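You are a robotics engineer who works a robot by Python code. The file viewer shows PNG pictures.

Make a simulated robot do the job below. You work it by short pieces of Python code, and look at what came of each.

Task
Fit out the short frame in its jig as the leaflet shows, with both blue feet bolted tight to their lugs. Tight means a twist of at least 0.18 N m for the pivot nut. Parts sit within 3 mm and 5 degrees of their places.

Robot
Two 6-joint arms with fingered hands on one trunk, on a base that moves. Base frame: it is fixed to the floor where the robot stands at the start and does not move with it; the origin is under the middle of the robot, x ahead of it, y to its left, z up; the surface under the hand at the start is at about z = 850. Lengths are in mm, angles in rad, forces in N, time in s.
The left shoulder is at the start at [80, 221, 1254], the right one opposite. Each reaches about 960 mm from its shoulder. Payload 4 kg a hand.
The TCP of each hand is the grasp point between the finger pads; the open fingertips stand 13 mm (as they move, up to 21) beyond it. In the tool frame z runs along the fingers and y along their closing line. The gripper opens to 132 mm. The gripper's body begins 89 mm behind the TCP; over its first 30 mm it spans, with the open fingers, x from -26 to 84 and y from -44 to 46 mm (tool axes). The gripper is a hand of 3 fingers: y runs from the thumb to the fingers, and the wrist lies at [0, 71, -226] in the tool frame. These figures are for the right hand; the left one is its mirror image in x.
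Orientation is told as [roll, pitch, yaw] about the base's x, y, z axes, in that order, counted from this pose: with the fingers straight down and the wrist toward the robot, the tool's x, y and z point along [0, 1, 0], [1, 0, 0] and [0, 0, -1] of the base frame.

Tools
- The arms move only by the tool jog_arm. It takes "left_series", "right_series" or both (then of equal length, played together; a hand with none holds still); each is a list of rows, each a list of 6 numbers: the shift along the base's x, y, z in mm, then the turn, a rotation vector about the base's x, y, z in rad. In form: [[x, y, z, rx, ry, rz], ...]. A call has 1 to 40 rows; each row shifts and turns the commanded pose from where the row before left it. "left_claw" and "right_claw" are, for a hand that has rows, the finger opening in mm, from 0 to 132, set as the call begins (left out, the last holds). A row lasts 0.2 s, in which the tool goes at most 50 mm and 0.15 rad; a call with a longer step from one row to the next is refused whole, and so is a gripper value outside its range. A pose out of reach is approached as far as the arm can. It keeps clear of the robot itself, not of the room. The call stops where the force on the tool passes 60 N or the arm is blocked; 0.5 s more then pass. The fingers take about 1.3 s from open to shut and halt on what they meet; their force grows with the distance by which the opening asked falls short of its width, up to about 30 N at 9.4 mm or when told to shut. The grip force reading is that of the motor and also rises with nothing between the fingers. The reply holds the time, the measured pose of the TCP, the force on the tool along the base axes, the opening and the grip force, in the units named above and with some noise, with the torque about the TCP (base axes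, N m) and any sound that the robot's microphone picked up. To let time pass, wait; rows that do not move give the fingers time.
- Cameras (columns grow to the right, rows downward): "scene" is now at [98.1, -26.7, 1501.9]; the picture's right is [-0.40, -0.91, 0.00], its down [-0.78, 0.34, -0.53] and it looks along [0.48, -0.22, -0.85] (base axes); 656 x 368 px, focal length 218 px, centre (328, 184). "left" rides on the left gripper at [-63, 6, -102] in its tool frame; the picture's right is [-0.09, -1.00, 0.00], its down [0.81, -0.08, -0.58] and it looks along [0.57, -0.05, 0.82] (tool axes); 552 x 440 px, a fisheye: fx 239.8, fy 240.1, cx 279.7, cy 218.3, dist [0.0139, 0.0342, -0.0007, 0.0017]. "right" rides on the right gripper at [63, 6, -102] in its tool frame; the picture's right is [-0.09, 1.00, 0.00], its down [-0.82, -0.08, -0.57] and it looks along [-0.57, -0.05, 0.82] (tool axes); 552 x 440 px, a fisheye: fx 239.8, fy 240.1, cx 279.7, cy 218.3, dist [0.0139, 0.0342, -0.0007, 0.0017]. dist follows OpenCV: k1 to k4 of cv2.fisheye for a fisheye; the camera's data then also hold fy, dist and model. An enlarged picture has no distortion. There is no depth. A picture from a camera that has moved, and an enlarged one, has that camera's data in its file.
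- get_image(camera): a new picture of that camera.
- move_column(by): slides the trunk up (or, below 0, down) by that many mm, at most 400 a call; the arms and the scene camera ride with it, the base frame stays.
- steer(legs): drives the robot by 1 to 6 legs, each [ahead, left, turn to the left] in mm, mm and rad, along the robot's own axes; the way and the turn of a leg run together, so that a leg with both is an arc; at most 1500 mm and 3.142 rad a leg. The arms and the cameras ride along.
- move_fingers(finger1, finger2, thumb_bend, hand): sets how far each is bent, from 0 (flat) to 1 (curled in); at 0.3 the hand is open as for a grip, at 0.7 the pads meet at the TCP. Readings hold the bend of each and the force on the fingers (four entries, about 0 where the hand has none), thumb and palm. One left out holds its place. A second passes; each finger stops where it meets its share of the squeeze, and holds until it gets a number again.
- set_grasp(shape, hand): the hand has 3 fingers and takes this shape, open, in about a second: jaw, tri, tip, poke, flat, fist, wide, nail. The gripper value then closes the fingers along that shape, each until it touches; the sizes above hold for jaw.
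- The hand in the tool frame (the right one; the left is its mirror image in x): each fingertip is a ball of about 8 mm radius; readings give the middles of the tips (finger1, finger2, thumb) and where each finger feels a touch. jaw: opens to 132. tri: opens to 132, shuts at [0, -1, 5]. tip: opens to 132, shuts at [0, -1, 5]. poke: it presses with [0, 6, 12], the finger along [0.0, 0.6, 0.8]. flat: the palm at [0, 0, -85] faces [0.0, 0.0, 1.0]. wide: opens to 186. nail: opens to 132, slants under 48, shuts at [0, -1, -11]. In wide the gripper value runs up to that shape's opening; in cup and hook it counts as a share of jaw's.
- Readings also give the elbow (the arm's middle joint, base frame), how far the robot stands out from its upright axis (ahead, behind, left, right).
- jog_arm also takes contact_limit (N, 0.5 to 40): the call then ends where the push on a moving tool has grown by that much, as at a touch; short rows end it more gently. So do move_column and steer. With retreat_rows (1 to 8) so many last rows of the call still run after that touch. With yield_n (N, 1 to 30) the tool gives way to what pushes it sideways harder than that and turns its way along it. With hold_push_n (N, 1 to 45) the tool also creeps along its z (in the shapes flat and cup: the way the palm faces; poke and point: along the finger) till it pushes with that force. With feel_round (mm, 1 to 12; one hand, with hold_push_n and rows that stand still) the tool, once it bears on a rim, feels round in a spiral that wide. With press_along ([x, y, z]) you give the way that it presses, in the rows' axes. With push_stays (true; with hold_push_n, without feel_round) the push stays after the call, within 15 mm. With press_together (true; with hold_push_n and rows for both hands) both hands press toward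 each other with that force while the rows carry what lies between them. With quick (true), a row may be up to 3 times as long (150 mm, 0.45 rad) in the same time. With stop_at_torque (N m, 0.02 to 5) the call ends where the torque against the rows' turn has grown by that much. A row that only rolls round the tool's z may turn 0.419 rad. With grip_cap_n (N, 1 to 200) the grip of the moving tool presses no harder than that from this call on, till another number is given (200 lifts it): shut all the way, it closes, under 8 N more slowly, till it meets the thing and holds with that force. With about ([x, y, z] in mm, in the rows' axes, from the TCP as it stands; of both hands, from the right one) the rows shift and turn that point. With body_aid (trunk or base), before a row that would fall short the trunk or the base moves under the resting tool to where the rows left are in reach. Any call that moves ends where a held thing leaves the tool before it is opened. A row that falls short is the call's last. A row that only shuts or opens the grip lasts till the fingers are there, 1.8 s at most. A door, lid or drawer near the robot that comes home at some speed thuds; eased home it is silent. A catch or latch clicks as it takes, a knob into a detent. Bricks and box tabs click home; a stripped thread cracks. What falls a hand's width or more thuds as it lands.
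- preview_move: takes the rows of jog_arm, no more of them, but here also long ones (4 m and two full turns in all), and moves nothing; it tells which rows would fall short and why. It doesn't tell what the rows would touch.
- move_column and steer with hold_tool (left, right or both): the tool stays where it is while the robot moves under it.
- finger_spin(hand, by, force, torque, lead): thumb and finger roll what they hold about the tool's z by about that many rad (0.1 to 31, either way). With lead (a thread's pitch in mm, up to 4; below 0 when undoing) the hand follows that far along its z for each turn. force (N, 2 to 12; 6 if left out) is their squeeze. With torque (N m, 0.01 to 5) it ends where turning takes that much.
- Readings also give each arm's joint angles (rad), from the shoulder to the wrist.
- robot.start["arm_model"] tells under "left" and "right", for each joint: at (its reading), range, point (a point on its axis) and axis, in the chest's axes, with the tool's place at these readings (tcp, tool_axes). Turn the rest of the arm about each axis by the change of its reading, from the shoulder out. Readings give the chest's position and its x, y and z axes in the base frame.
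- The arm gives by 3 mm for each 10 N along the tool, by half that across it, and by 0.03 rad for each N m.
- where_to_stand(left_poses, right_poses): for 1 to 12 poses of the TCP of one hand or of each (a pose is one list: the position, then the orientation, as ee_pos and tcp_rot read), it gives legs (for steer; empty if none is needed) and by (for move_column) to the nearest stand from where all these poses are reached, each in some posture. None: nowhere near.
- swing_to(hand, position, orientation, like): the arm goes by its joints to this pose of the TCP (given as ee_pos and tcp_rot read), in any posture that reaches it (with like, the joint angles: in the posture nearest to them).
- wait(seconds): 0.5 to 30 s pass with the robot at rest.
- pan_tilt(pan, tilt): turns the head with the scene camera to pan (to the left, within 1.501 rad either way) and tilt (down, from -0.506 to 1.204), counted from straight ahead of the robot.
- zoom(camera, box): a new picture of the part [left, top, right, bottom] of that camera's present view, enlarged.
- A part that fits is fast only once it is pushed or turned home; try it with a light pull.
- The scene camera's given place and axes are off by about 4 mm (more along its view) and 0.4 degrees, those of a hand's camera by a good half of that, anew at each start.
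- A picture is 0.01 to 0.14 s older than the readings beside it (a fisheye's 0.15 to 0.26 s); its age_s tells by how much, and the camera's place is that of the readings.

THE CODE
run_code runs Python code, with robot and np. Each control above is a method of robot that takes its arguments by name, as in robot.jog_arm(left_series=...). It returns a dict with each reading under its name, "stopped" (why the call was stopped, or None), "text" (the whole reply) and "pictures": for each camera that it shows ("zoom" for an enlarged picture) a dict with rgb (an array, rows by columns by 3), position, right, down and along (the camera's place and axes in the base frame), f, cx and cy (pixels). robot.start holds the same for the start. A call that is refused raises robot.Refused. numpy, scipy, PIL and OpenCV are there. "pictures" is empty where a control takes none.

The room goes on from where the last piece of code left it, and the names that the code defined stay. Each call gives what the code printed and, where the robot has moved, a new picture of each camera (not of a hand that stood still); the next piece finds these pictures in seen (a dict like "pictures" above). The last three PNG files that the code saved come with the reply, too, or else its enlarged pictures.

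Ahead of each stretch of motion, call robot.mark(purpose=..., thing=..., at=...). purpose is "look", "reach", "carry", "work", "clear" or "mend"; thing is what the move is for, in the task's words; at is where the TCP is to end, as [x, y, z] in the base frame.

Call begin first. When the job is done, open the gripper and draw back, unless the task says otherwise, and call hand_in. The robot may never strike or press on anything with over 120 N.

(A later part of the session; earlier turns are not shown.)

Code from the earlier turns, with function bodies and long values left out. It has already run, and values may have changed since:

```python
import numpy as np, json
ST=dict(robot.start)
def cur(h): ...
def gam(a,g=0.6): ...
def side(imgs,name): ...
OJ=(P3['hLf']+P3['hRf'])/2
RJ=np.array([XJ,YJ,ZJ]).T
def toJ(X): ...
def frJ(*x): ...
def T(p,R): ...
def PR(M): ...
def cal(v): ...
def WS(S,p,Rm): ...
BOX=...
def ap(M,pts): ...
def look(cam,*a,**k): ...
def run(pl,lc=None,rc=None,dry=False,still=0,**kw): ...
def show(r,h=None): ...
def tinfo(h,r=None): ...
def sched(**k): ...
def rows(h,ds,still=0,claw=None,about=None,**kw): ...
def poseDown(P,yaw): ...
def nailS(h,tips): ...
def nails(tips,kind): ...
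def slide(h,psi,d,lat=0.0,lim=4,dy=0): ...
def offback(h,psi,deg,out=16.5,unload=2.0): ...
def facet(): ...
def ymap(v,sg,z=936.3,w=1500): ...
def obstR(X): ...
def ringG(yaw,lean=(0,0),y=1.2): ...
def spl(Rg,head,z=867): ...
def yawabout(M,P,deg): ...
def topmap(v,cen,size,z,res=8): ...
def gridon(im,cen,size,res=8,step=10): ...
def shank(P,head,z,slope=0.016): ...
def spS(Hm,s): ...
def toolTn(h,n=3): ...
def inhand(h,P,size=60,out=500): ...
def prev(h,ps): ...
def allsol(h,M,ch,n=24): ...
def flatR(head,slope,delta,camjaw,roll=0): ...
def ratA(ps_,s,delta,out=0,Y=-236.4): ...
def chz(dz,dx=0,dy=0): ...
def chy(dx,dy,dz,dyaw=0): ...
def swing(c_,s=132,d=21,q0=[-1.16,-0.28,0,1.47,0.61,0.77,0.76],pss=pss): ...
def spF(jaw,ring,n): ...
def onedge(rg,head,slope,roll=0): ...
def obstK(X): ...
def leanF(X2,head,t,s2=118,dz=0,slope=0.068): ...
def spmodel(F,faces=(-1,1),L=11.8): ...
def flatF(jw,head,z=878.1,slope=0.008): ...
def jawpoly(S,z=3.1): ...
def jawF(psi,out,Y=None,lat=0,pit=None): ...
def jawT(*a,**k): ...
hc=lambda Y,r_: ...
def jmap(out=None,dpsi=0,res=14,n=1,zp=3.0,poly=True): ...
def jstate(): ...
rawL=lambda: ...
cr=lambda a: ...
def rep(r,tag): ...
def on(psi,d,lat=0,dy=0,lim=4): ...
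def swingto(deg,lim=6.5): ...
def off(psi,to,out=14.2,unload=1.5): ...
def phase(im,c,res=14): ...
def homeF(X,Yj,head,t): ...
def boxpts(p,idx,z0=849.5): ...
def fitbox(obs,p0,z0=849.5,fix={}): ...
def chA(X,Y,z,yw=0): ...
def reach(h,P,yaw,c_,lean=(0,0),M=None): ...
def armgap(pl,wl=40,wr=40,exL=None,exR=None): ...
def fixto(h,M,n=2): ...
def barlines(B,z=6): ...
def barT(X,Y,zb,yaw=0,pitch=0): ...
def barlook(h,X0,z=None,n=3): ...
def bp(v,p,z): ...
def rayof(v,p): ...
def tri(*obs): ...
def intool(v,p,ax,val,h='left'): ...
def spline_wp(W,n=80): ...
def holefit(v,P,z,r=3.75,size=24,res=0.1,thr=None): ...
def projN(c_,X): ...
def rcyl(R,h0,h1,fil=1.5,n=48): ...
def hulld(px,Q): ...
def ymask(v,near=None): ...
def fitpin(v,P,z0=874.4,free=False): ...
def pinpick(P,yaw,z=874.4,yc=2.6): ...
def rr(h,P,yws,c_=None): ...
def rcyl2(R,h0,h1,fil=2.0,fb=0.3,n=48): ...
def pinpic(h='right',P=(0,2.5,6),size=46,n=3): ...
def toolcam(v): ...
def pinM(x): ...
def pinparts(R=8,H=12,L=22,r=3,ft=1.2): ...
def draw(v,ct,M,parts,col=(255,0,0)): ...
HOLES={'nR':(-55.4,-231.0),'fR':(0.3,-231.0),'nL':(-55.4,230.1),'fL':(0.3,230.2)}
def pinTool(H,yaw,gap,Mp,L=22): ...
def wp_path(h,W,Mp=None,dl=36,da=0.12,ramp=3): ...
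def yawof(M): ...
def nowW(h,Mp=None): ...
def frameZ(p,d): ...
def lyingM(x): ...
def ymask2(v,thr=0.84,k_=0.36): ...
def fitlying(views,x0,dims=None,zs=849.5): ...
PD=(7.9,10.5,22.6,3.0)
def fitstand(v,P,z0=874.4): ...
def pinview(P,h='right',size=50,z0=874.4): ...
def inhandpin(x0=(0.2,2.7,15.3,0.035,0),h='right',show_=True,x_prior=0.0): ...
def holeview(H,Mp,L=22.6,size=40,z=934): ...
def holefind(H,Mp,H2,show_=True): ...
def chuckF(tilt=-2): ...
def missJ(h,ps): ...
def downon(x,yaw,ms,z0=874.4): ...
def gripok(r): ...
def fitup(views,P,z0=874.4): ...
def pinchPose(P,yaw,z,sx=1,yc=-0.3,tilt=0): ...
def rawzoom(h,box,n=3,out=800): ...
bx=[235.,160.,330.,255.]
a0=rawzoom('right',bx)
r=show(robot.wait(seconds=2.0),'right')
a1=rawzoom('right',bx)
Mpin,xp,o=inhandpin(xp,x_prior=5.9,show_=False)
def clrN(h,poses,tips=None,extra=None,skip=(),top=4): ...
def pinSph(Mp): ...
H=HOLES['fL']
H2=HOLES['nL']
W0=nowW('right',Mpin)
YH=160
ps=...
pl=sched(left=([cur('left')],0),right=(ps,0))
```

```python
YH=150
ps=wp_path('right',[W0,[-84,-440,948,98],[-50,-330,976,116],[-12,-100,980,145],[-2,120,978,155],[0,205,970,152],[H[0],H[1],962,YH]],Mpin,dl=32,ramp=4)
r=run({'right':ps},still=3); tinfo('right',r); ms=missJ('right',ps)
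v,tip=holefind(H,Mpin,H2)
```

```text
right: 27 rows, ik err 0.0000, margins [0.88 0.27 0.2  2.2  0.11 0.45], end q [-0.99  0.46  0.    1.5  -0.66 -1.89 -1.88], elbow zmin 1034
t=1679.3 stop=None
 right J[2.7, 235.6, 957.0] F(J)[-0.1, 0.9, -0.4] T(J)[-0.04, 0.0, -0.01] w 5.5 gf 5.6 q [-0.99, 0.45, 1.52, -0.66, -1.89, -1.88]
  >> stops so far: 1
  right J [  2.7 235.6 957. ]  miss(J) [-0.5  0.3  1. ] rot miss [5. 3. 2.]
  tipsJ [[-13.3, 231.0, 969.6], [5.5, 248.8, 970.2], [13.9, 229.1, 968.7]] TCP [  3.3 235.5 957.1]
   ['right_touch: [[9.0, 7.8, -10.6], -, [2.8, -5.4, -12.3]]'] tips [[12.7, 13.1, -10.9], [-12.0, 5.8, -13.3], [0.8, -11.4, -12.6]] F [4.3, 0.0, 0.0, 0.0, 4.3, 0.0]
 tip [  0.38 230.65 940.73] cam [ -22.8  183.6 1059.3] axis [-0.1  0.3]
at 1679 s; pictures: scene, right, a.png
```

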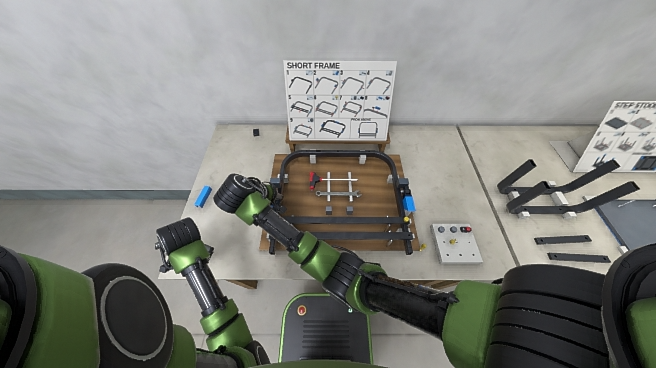

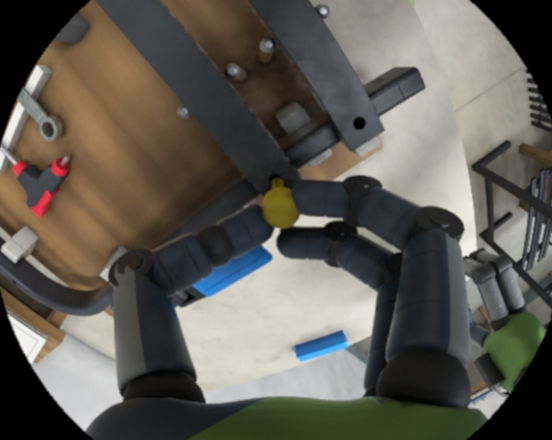

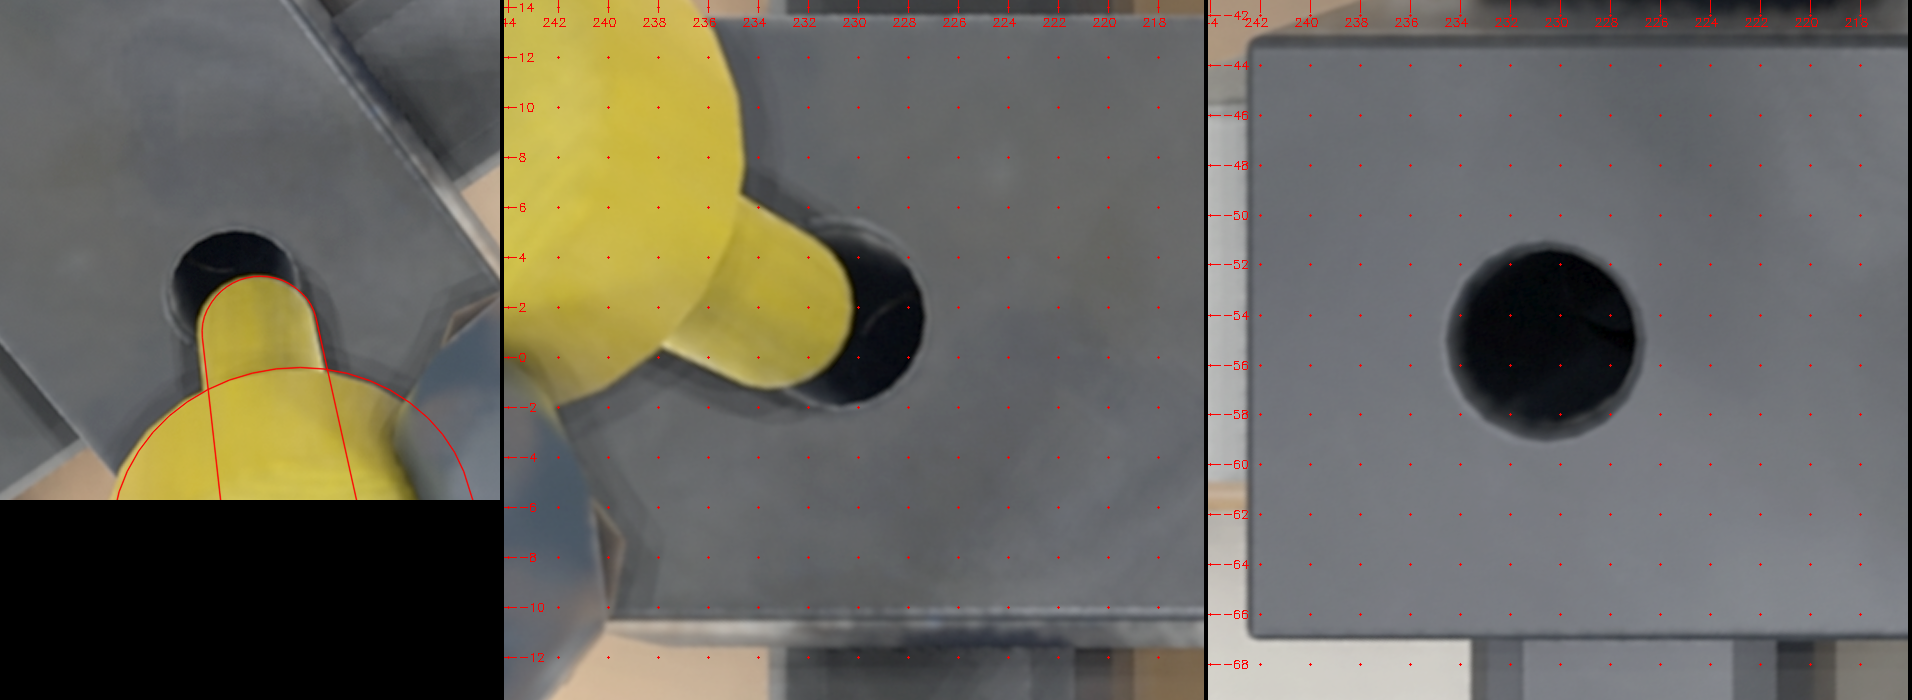

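```python
r=rows('right',[(0.6,-0.3,-1.7),(0.1,-0.1,-1.5)],still=3); v,tip=holefind(H,Mpin,H2)
```

```text
t=1680.3 stop=None
 right J[3.7, 234.5, 951.8] F(J)[-0.3, -0.3, -0.1] T(J)[-0.0, 0.01, -0.01] w 5.5 gf 5.6 q [-0.99, 0.44, 1.52, -0.65, -1.88, -1.88]
  >> stops so far: 1
 tip [  1.41 229.52 936.1 ] cam [ -21.7  182.5 1054.7] axis [-0.2  0.3]
at 1680 s; pictures: scene, right, a.png
```

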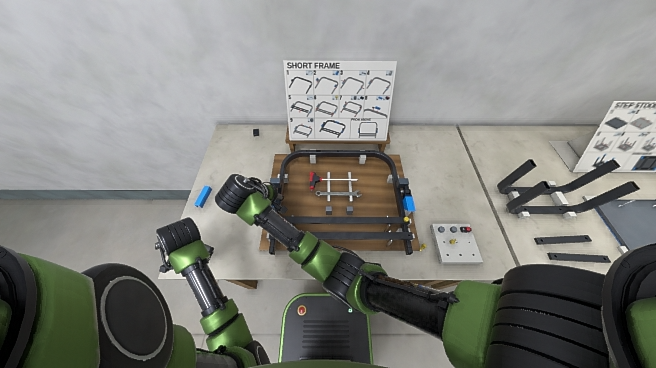

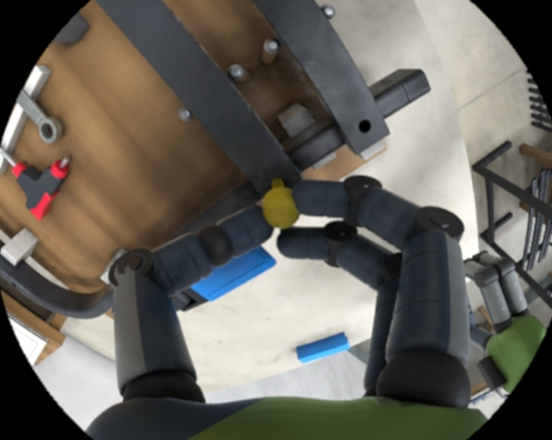

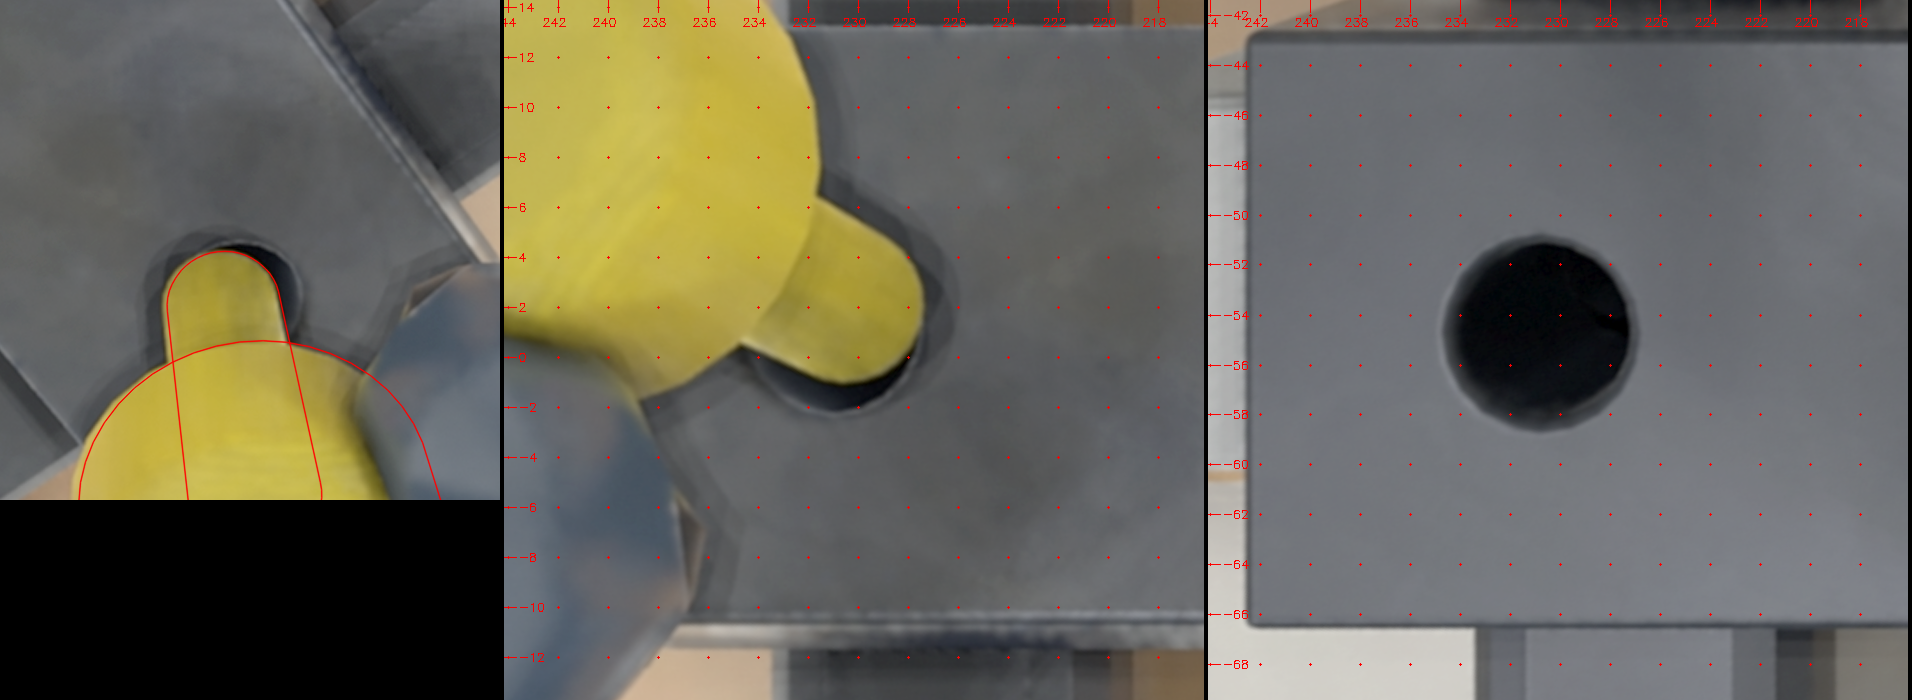

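```python
z0=toJ(cur('right')[0])[2]
r=rows('right',[(-0.2,0.8,-0.5),(0,0,-2)]+[(0,0,-3)]*5+[(0,0,-2)]*2,contact_limit=3.5); tinfo('right',r); print('went',z0-toJ(cur('right')[0])[2])
v=look('right',frJ([H[0],H[1],940]),50,900,n=2); side([gam(v['rgb'],0.7)],'a.png')
```

```text
t=1683.0 stop=stopped in row 9 (right hand): the force on the tool changed by as much as was asked; the commanded pose now lies on the row's line, as far along as the tool got
 right J[3.8, 235.7, 932.9] F(J)[-0.3, -0.8, 0.5] T(J)[-0.01, -0.02, 0.0] w 5.8 gf 6.2 q [-0.99, 0.43, 1.48, -0.65, -1.84, -1.85]
  >> stops so far: 1 | stopped in row 9 (right hand): the force on the tool changed by as much as was asked; the commanded pose now lies on the row's line, as far along as the tool got
  tipsJ [[-12.6, 231.0, 945.4], [6.2, 248.7, 946.0], [14.5, 229.6, 945.5]] TCP [  4.  235.4 932.8]
   ['right_touch: [[9.2, 9.5, -11.5], -, [2.2, -5.9, -9.7]]'] tips [[12.7, 13.1, -10.9], [-12.0, 5.8, -13.3], [0.4, -10.9, -13.6]] F [4.6, 0.1, 0.0, 0.0, 5.3, 0.0]
went 18.899999999999977
at 1683 s; pictures: scene, right, a.png
```

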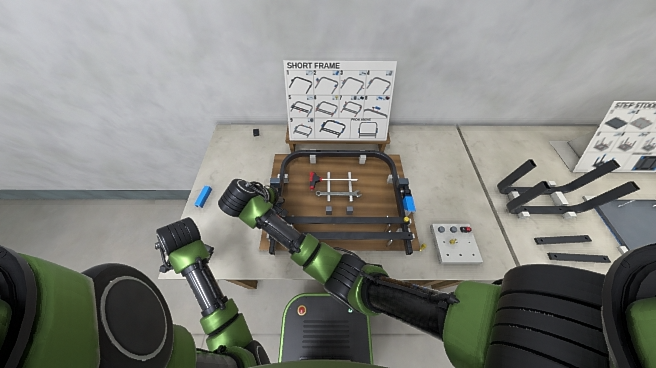

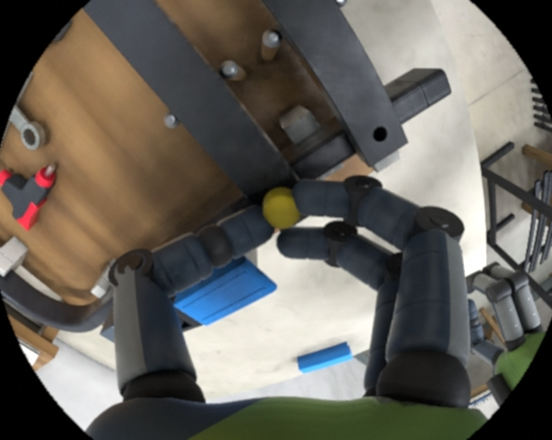

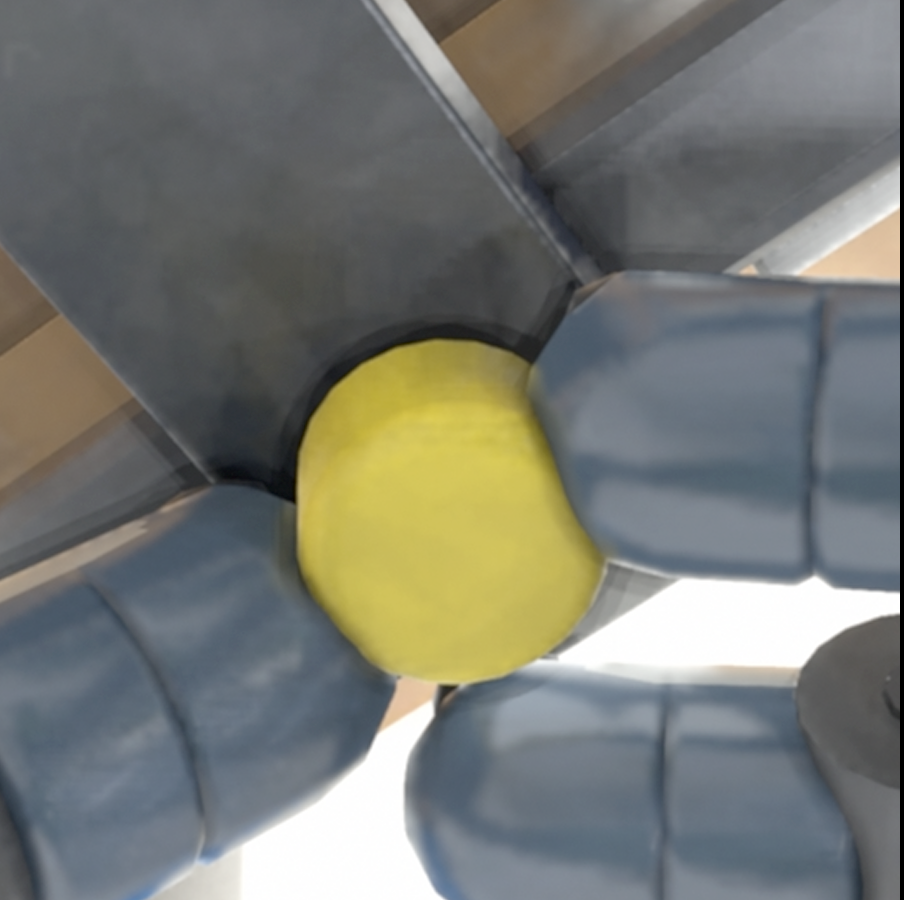

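```python
robot.mark(purpose="work", thing="yellow pin", at=frJ([3.8,235.7,933]).tolist())
r=rows('right',[(0,0,1.0),(0,0,1.0)],still=2,claw=19); tinfo('right',r)
def proud(H,h='right'):
    o=[]
    for cam in(h,'scene'):
        v=look(cam,frJ([H[0],H[1],940]),44,800,n=3); o.append(draw(v,cal(v),poseDown([H[0],H[1],934],0),pinparts(*PD)[:1]))
    side(o,'a.png')
proud(H); print(r['text'][-100:])
```

```text
t=1684.1 stop=None
 right J[4.0, 236.0, 933.6] F(J)[-0.3, 0.6, 0.6] T(J)[-0.02, 0.02, -0.02] w 19.9 gf 0.0 q [-0.99, 0.43, 1.48, -0.65, -1.85, -1.85]
  >> stops so far: 1
  tipsJ [[-16.7, 235.3, 946.9], [-1.9, 254.3, 945.4], [21.7, 226.4, 944.7]] TCP [  4.4 235.8 933.8]
   [] tips [[11.5, 19.0, -11.1], [-12.4, 15.6, -10.9], [0.1, -18.7, -12.5]] F [0.1, 0.0, 0.0, 0.0, 0.0, 0.0]
013], [0.1429, 0.9897, -0.0013], [0.0015, 0.0011, 1.0]]
head pan, tilt: [0.0, 1.009]
stops so far: 1
at 1684 s; pictures: scene, right, a.png
```

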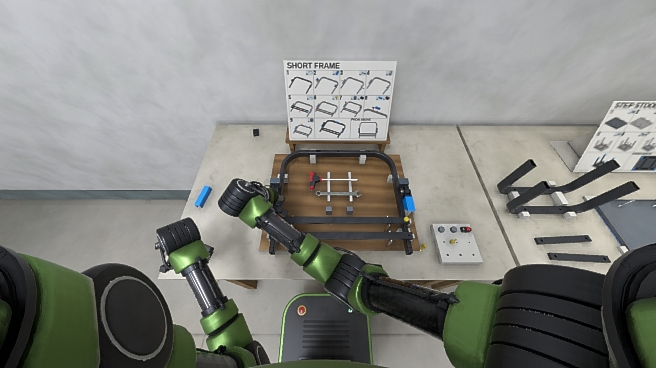

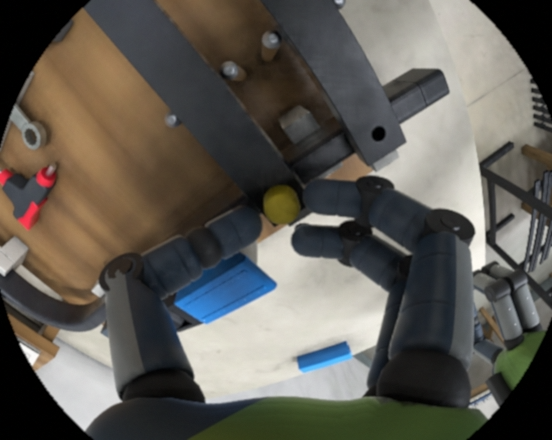

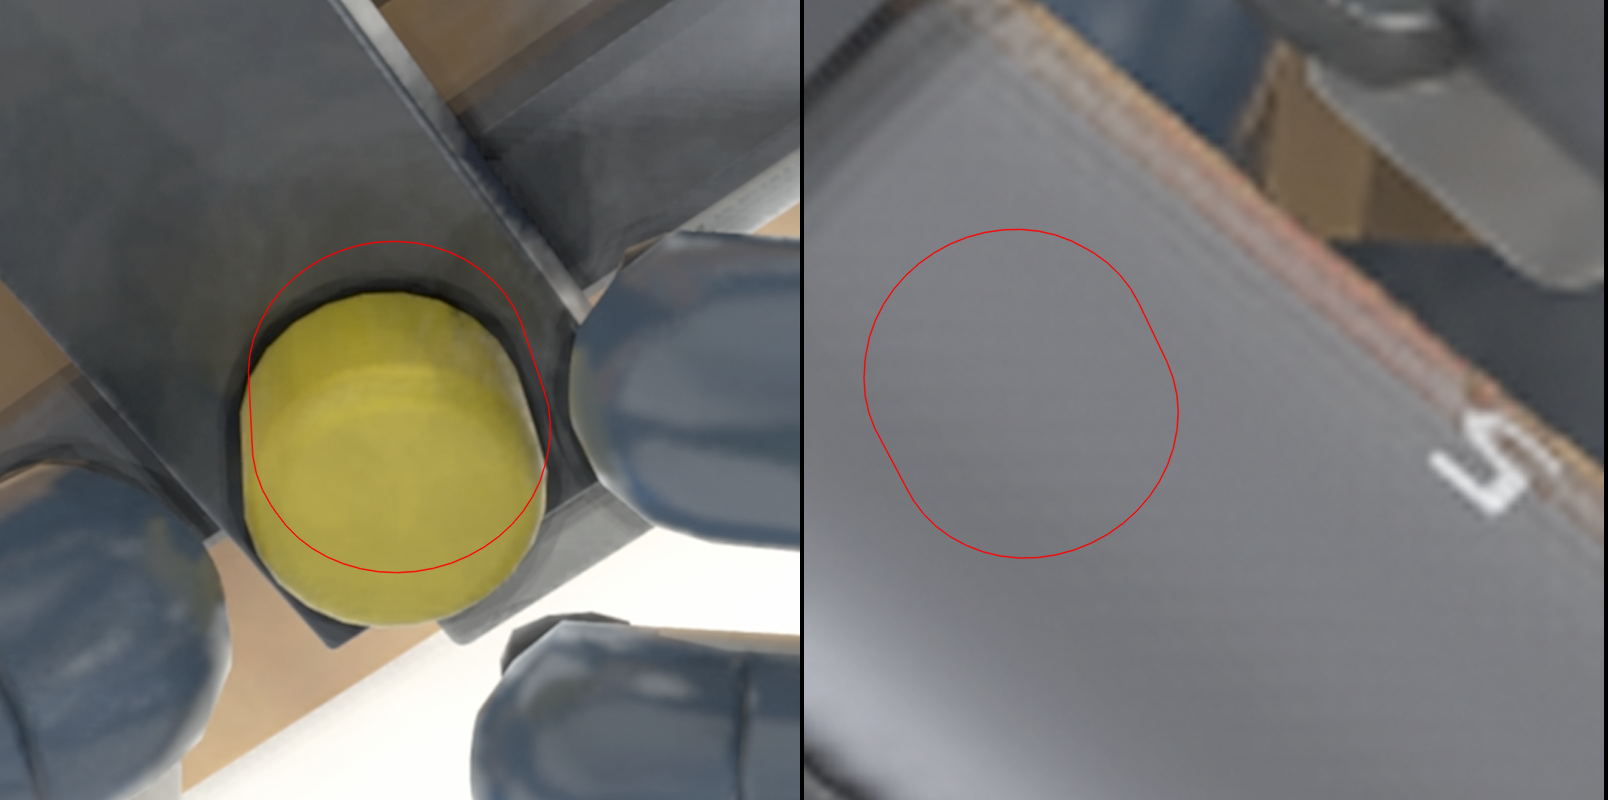

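```python
r=rows('right',[(0,0,2.8)],still=2,claw=0,grip_cap_n=7); tinfo('right',r)
r=rows('right',[(0,0,-1.1)]*7,contact_limit=9); tinfo('right',r); proud(H)
```

```text
t=1685.3 stop=None
 right J[3.4, 234.9, 937.2] F(J)[-0.6, -0.9, 0.5] T(J)[0.0, -0.01, -0.01] w 4.3 gf 3.9 q [-0.99, 0.44, 1.48, -0.65, -1.85, -1.85]
  >> stops so far: 1
  tipsJ [[-13.5, 232.2, 948.8], [5.2, 248.3, 948.2], [14.7, 229.7, 947.2]] TCP [  4.  235.1 937.1]
   ['right_touch: [[6.6, 7.2, -4.9], -, [3.0, -5.6, -7.9]]'] tips [[11.7, 14.7, -10.0], [-11.6, 6.5, -11.1], [-0.2, -11.0, -11.1]] F [3.8, 0.0, 0.0, 0.0, 3.2, 0.0]
t=1687.4 stop=stopped in row 7 (right hand): the force on the tool changed by as much as was asked; the commanded pose now lies on the row's line, as far along as the tool got
 right J[3.6, 235.0, 935.0] F(J)[-0.3, -1.0, 2.0] T(J)[0.01, -0.01, -0.02] w 4.2 gf 6.4 q [-0.99, 0.43, 1.48, -0.65, -1.85, -1.85]
  >> heard: snap | stops so far: 1 | stopped in row 7 (right hand): the force on the tool changed by as much as was asked; the commanded pose now lies on the row's line, as far along as the tool got
  tipsJ [[-13.6, 232.3, 946.9], [6.7, 247.5, 946.6], [14.0, 230.1, 947.0]] TCP [  4.  235.1 935.1]
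   ['right_touch: [[8.4, 8.9, -4.9], -, [1.8, -5.3, -8.9]]'] tips [[11.7, 14.7, -10.0], [-11.6, 4.8, -11.6], [-0.1, -10.1, -12.8]] F [6.2, 0.1, 0.0, 0.1, 5.5, 0.0]
at 1687 s; pictures: scene, right, a.png
```

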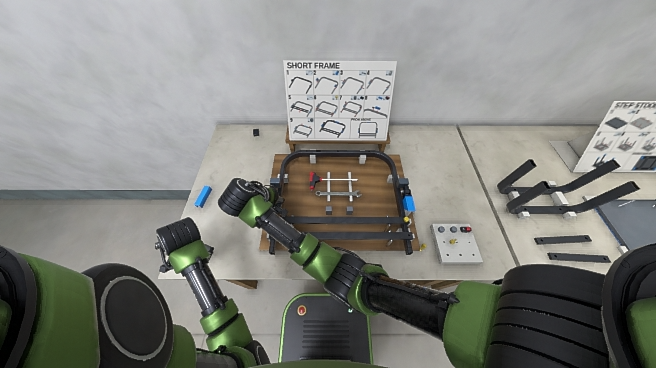

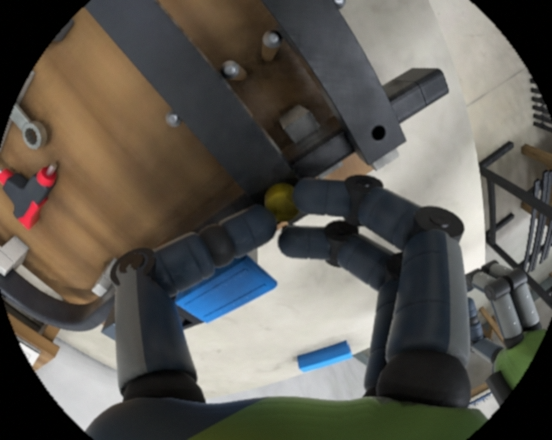

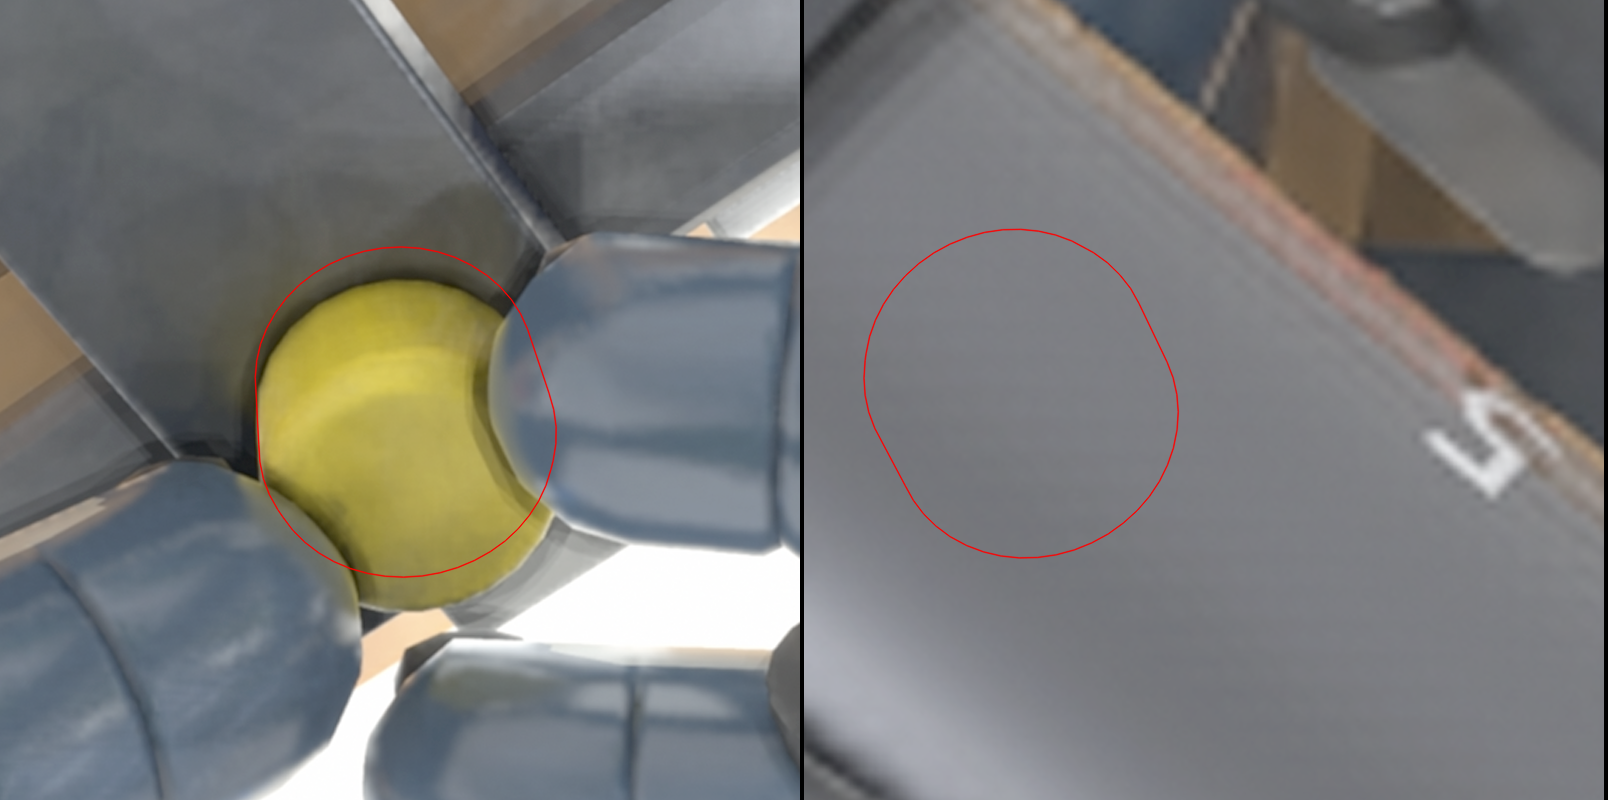

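```python
r=rows('right',[(0,0,1.5)]*4,still=2); tinfo('right',r)
v=look('right',frJ([H[0],H[1],940]),44,800,n=3); side([draw(v,cal(v),poseDown([H[0]+1,H[1]+0.4,935],0),pinparts(*PD)[:1])],'a.png')
```

```text
t=1688.7 stop=None
 right J[2.5, 236.1, 938.1] F(J)[-1.5, 1.8, -1.8] T(J)[0.01, -0.04, -0.01] w 1.9 gf 6.9 q [-0.99, 0.44, 1.49, -0.65, -1.86, -1.86]
  >> stops so far: 1
  tipsJ [[-13.9, 232.2, 949.4], [5.4, 248.4, 949.9], [13.0, 231.0, 950.0]] TCP [  2.7 236.  938.5]
   ['right_touch: [[7.8, 8.2, -3.0], -, [4.0, -7.2, -2.7]]'] tips [[12.0, 13.4, -9.3], [-11.6, 4.8, -11.6], [-0.3, -10.4, -12.5]] F [4.5, 0.1, 0.0, 0.1, 3.7, 0.1]
at 1689 s; pictures: scene, right, a.png
```

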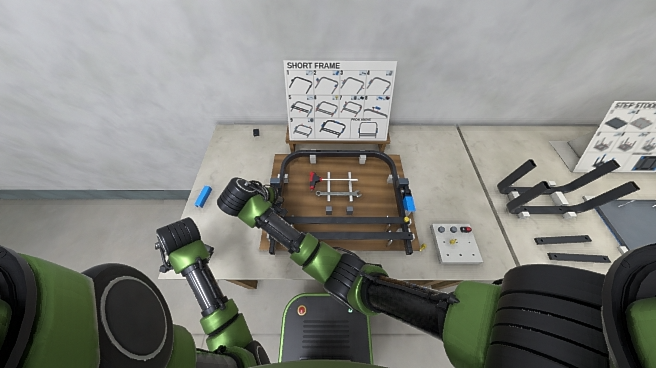

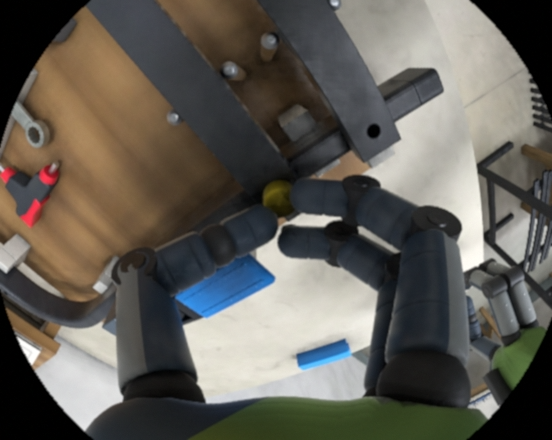

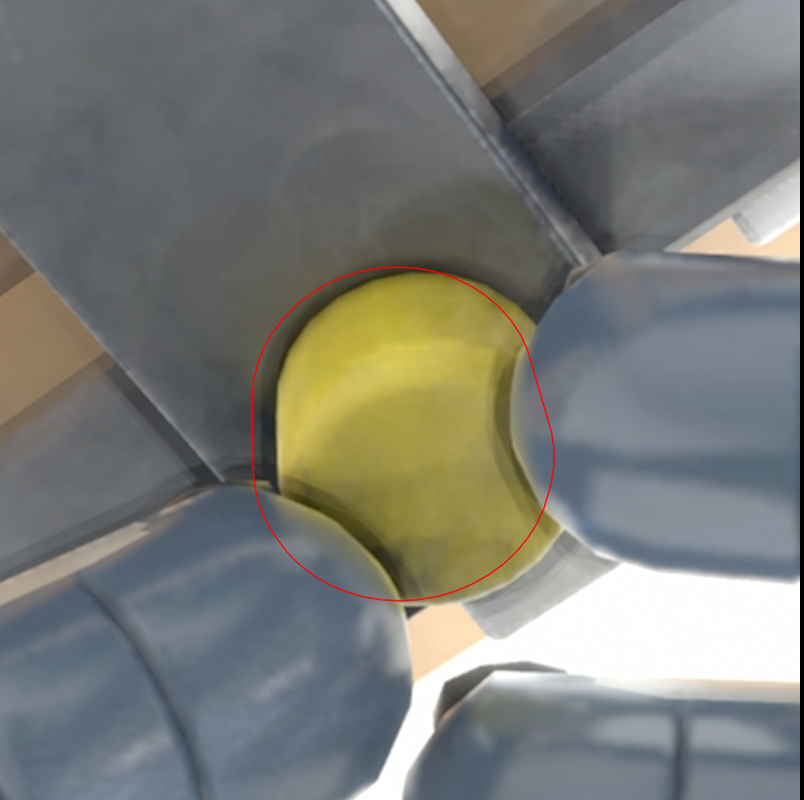

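```python
BOX['pinfL']=([-8,222,934],[8.5,238.5,944.6])
UP=np.array([-60.0,-401.0]); hd_=np.radians(9); hv=np.array([np.cos(hd_),np.sin(hd_),0])
ML=T([-12,24,-12.5],np.eye(3))
W0=nowW('right',ML); Pst=np.r_[UP,904.4]-hv*18
ps=wp_path('right',[W0,W0+[0,-3,16,0],[-25,130,982,153],[-35,-90,984,140],[-66,-300,972,112],[Pst[0]-2,Pst[1]+14,928,100],[*Pst,99]],ML,dl=38)
tp24=[[12,20,-10.6],[-12,20,-10.6],[0,-20.5,-11.6]]
print(len(ps)); clrN('right',ps[1:],tips=tp24); run({'right':ps},dry=True)
```

```text
23
 clear right [('upPin', (0.8, 21, 14)), ('footL', (8.9, 0, 28)), ('pinfL', (9.1, 0, 53)), ('bar1', (14.6, 0, 58))]
 right: 22 rows, ik err 0.0000, margins [0.88 0.18 0.15 2.2  0.09 0.51], end q [ 0.69 -0.2   0.    2.12 -0.45 -1.38 -2.46], elbow zmin 1034
every row is in reach
at 1689 s; pictures: scene
```

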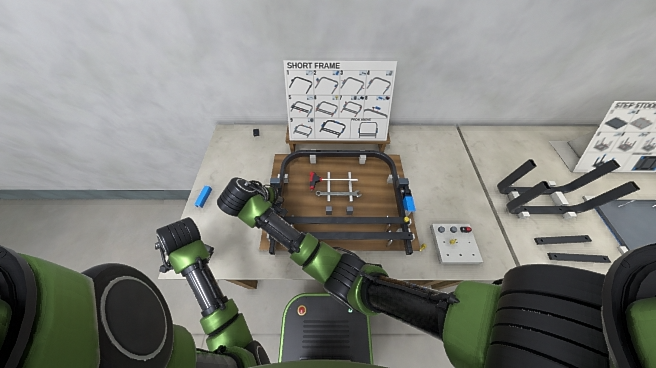

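```python
robot.mark(purpose="mend", thing="upturned yellow pin (lay it on its side)", at=ps[-1][0].round(1).tolist())
r=run({'right':ps},rc=24,still=3); tinfo('right',r); ms=missJ('right',ps)
print(nowW('right',ML))
v=look('right',frJ([-60,-401,890]),80,800,n=2); vs_=look('scene',frJ([0,230,938]),50,800,n=3)
side([draw(v,cal(v),T(frJ([-60,-401,884.9]),RJ),pinparts(*PD)),draw(vs_,cal(vs_),poseDown([0.3,230.2,934],0),pinparts(*PD)[:1])],'a.png')
```

```text
right: 22 rows, ik err 0.0000, margins [0.88 0.18 0.15 2.2  0.09 0.51], end q [ 0.69 -0.2   0.    2.12 -0.45 -1.38 -2.46], elbow zmin 1034
t=1694.6 stop=None
 right J[-84.1, -431.5, 893.0] F(J)[0.0, 1.1, 0.1] T(J)[0.01, 0.0, 0.0] w 22.8 gf 0.1 q [0.69, -0.2, 2.12, -0.45, -1.38, -2.45]
  >> stops so far: 1
  right J [ -84.1 -431.5  893. ]  miss(J) [ 1.9 -2.2  1.5] rot miss [ 1. -3. -5.]
  tipsJ [[-99.4, -413.9, 904.2], [-75.5, -409.4, 903.4], [-81.6, -451.7, 904.4]] TCP [ -83.9 -431.4  893.1]
   [] tips [[12.6, 19.6, -11.1], [-11.7, 20.4, -10.2], [0.8, -20.4, -11.3]] F [0.0, 0.0, 0.0, 0.0, 0.0, 0.1]
[ -75.76 -405.84  905.7    98.79]
at 1695 s; pictures: scene, right, a.png
```

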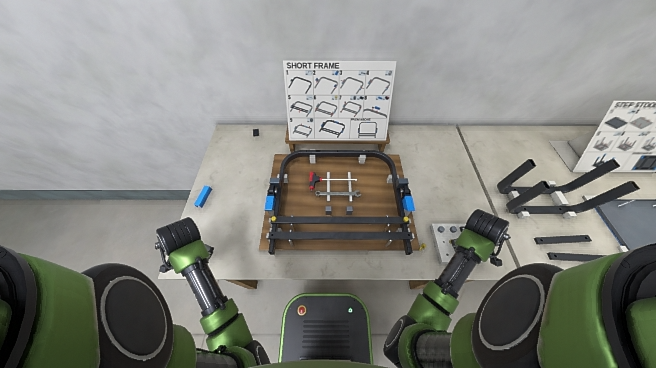

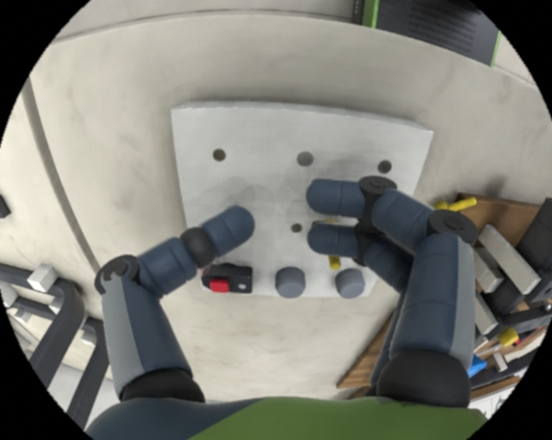

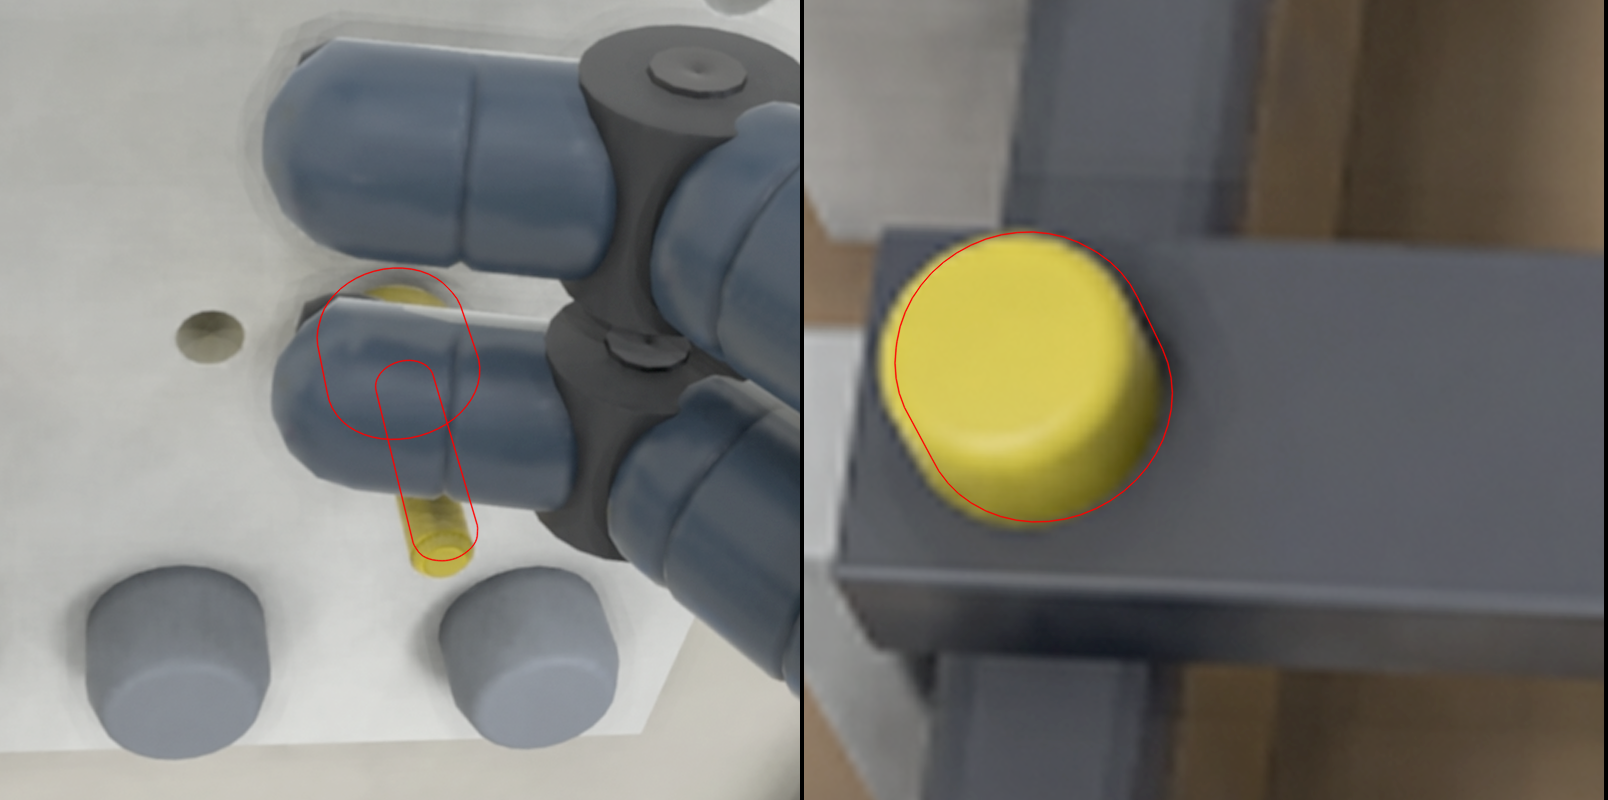

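```python
d=hv*4
r=rows('right',[d+[0,0,-1.0]]*2+[d]*5,still=4,contact_limit=3); tinfo('right',r)
r=show(robot.wait(seconds=1.0),'right')
v=look('right',frJ([-42,-398,882]),90,800,n=2); vs_=look('scene',frJ([-42,-398,882]),90,800,n=2); side([gam(v['rgb'],0.7),gam(vs_['rgb'],0.7)],'a.png')
```

```text
t=1696.9 stop=None
 right J[-56.7, -423.4, 889.8] F(J)[-1.4, -0.3, -0.2] T(J)[0.01, -0.04, -0.04] w 22.8 gf 0.1 q [0.62, -0.15, 2.07, -0.48, -1.41, -2.4]
  >> stops so far: 1
  tipsJ [[-72.4, -406.5, 901.2], [-48.5, -402.0, 900.4], [-54.6, -444.2, 901.4]] TCP [ -56.9 -423.9  890.1]
   [] tips [[12.6, 19.6, -11.1], [-11.7, 20.4, -10.2], [0.8, -20.4, -11.3]] F [0.1, 0.0, 0.0, 0.0, 0.1, 0.1]
t=1697.9 stop=None
 right J[-56.8, -423.4, 889.8] F(J)[0.3, -0.5, -0.3] T(J)[0.03, -0.02, -0.02] w 22.8 gf 0.0 q [0.62, -0.15, 2.07, -0.48, -1.41, -2.4]
  >> stops so far: 1
at 1698 s; pictures: scene, right, a.png
```

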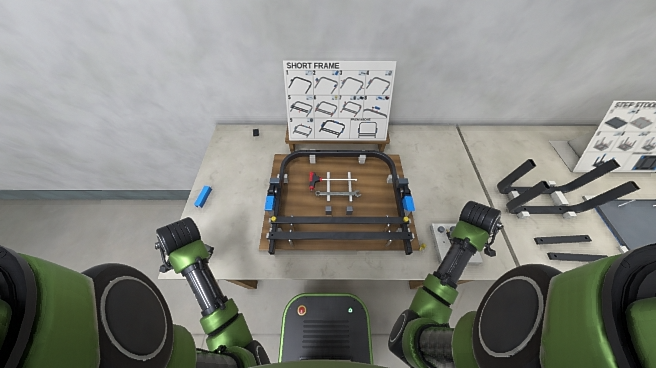

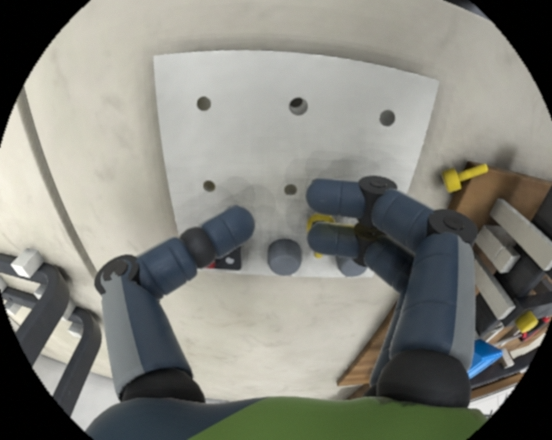

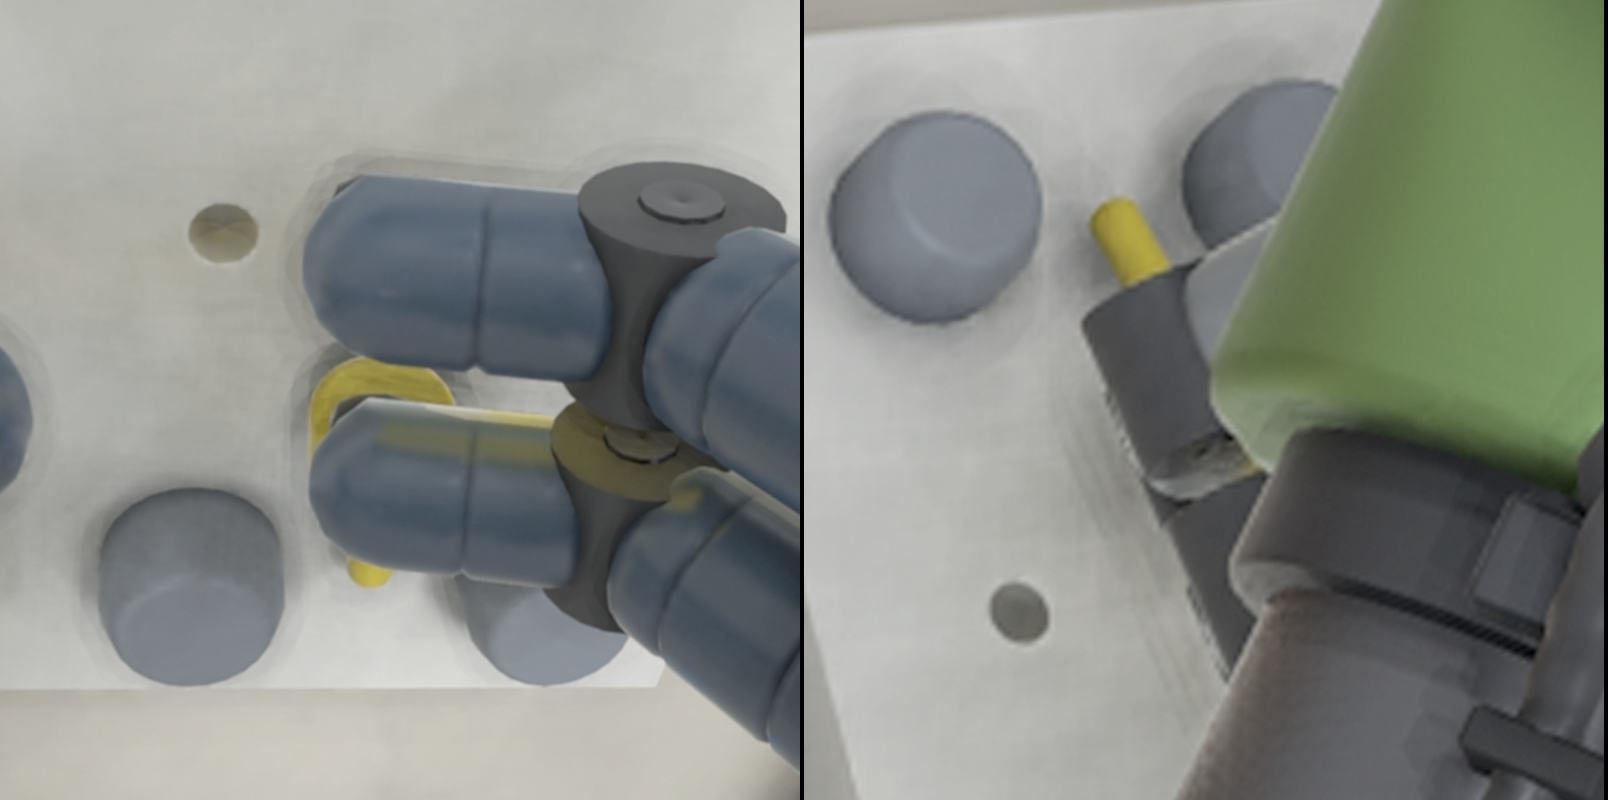

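```python
MP2=T([-6,0,-11.5],np.eye(3))   # pinch middle, thumb + second finger
W0=nowW('right',MP2); print(W0); rr('right',[-52,-400,874],[115,122,128])
ps=wp_path('right',[W0,W0+[0,2,8,1],[-49,-404,911,116],[-46,-397,907,122]],MP2,dl=9,da=0.1,ramp=2); print(len(ps)); clrN('right',ps,skip=('upPin',))
r=run({'right':ps},still=3); ms=missJ('right',ps)
v=look('right',frJ([-38,-396,882]),70,900,n=3); side([gam(v['rgb'],0.7)],'a.png')
```

```text
[ -51.1  -423.02  901.65   98.81]
  right [-52, -400, 874] 115 0.24 [ 0.59 -0.22  2.08 -0.35 -1.26 -2.6 ]
  right [-52, -400, 874] 122 0.23 [ 0.62 -0.23  2.09 -0.27 -1.22 -2.74]
  right [-52, -400, 874] 128 0.13 [ 0.64 -0.23  2.1  -0.18 -1.19 -2.87]
8
 clear right [('bumpers', (10.4, 7, 57)), ('plate', (15.1, 0, 56)), ('table', (38.5, 0, 56)), ('board', (79.5, 7, 19))]
 right: 7 rows, ik err 0.0000, margins [1.25 0.25 0.42 2.37 0.58 0.25], end q [ 0.61 -0.21  0.    2.14 -0.27 -1.28 -2.75], elbow zmin 1034
t=1700.0 stop=None
 right J[-51.4, -401.3, 896.6] F(J)[-0.2, -0.2, 0.1] T(J)[-0.02, 0.04, 0.02] w 22.8 gf 0.1 q [0.62, -0.21, 2.14, -0.27, -1.28, -2.76]
  >> stops so far: 1
  right J [ -51.4 -401.3  896.6]  miss(J) [-0.5 -1.6  1.4] rot miss [-7.  3. -2.]
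at 1700 s; pictures: scene, right, a.png
```

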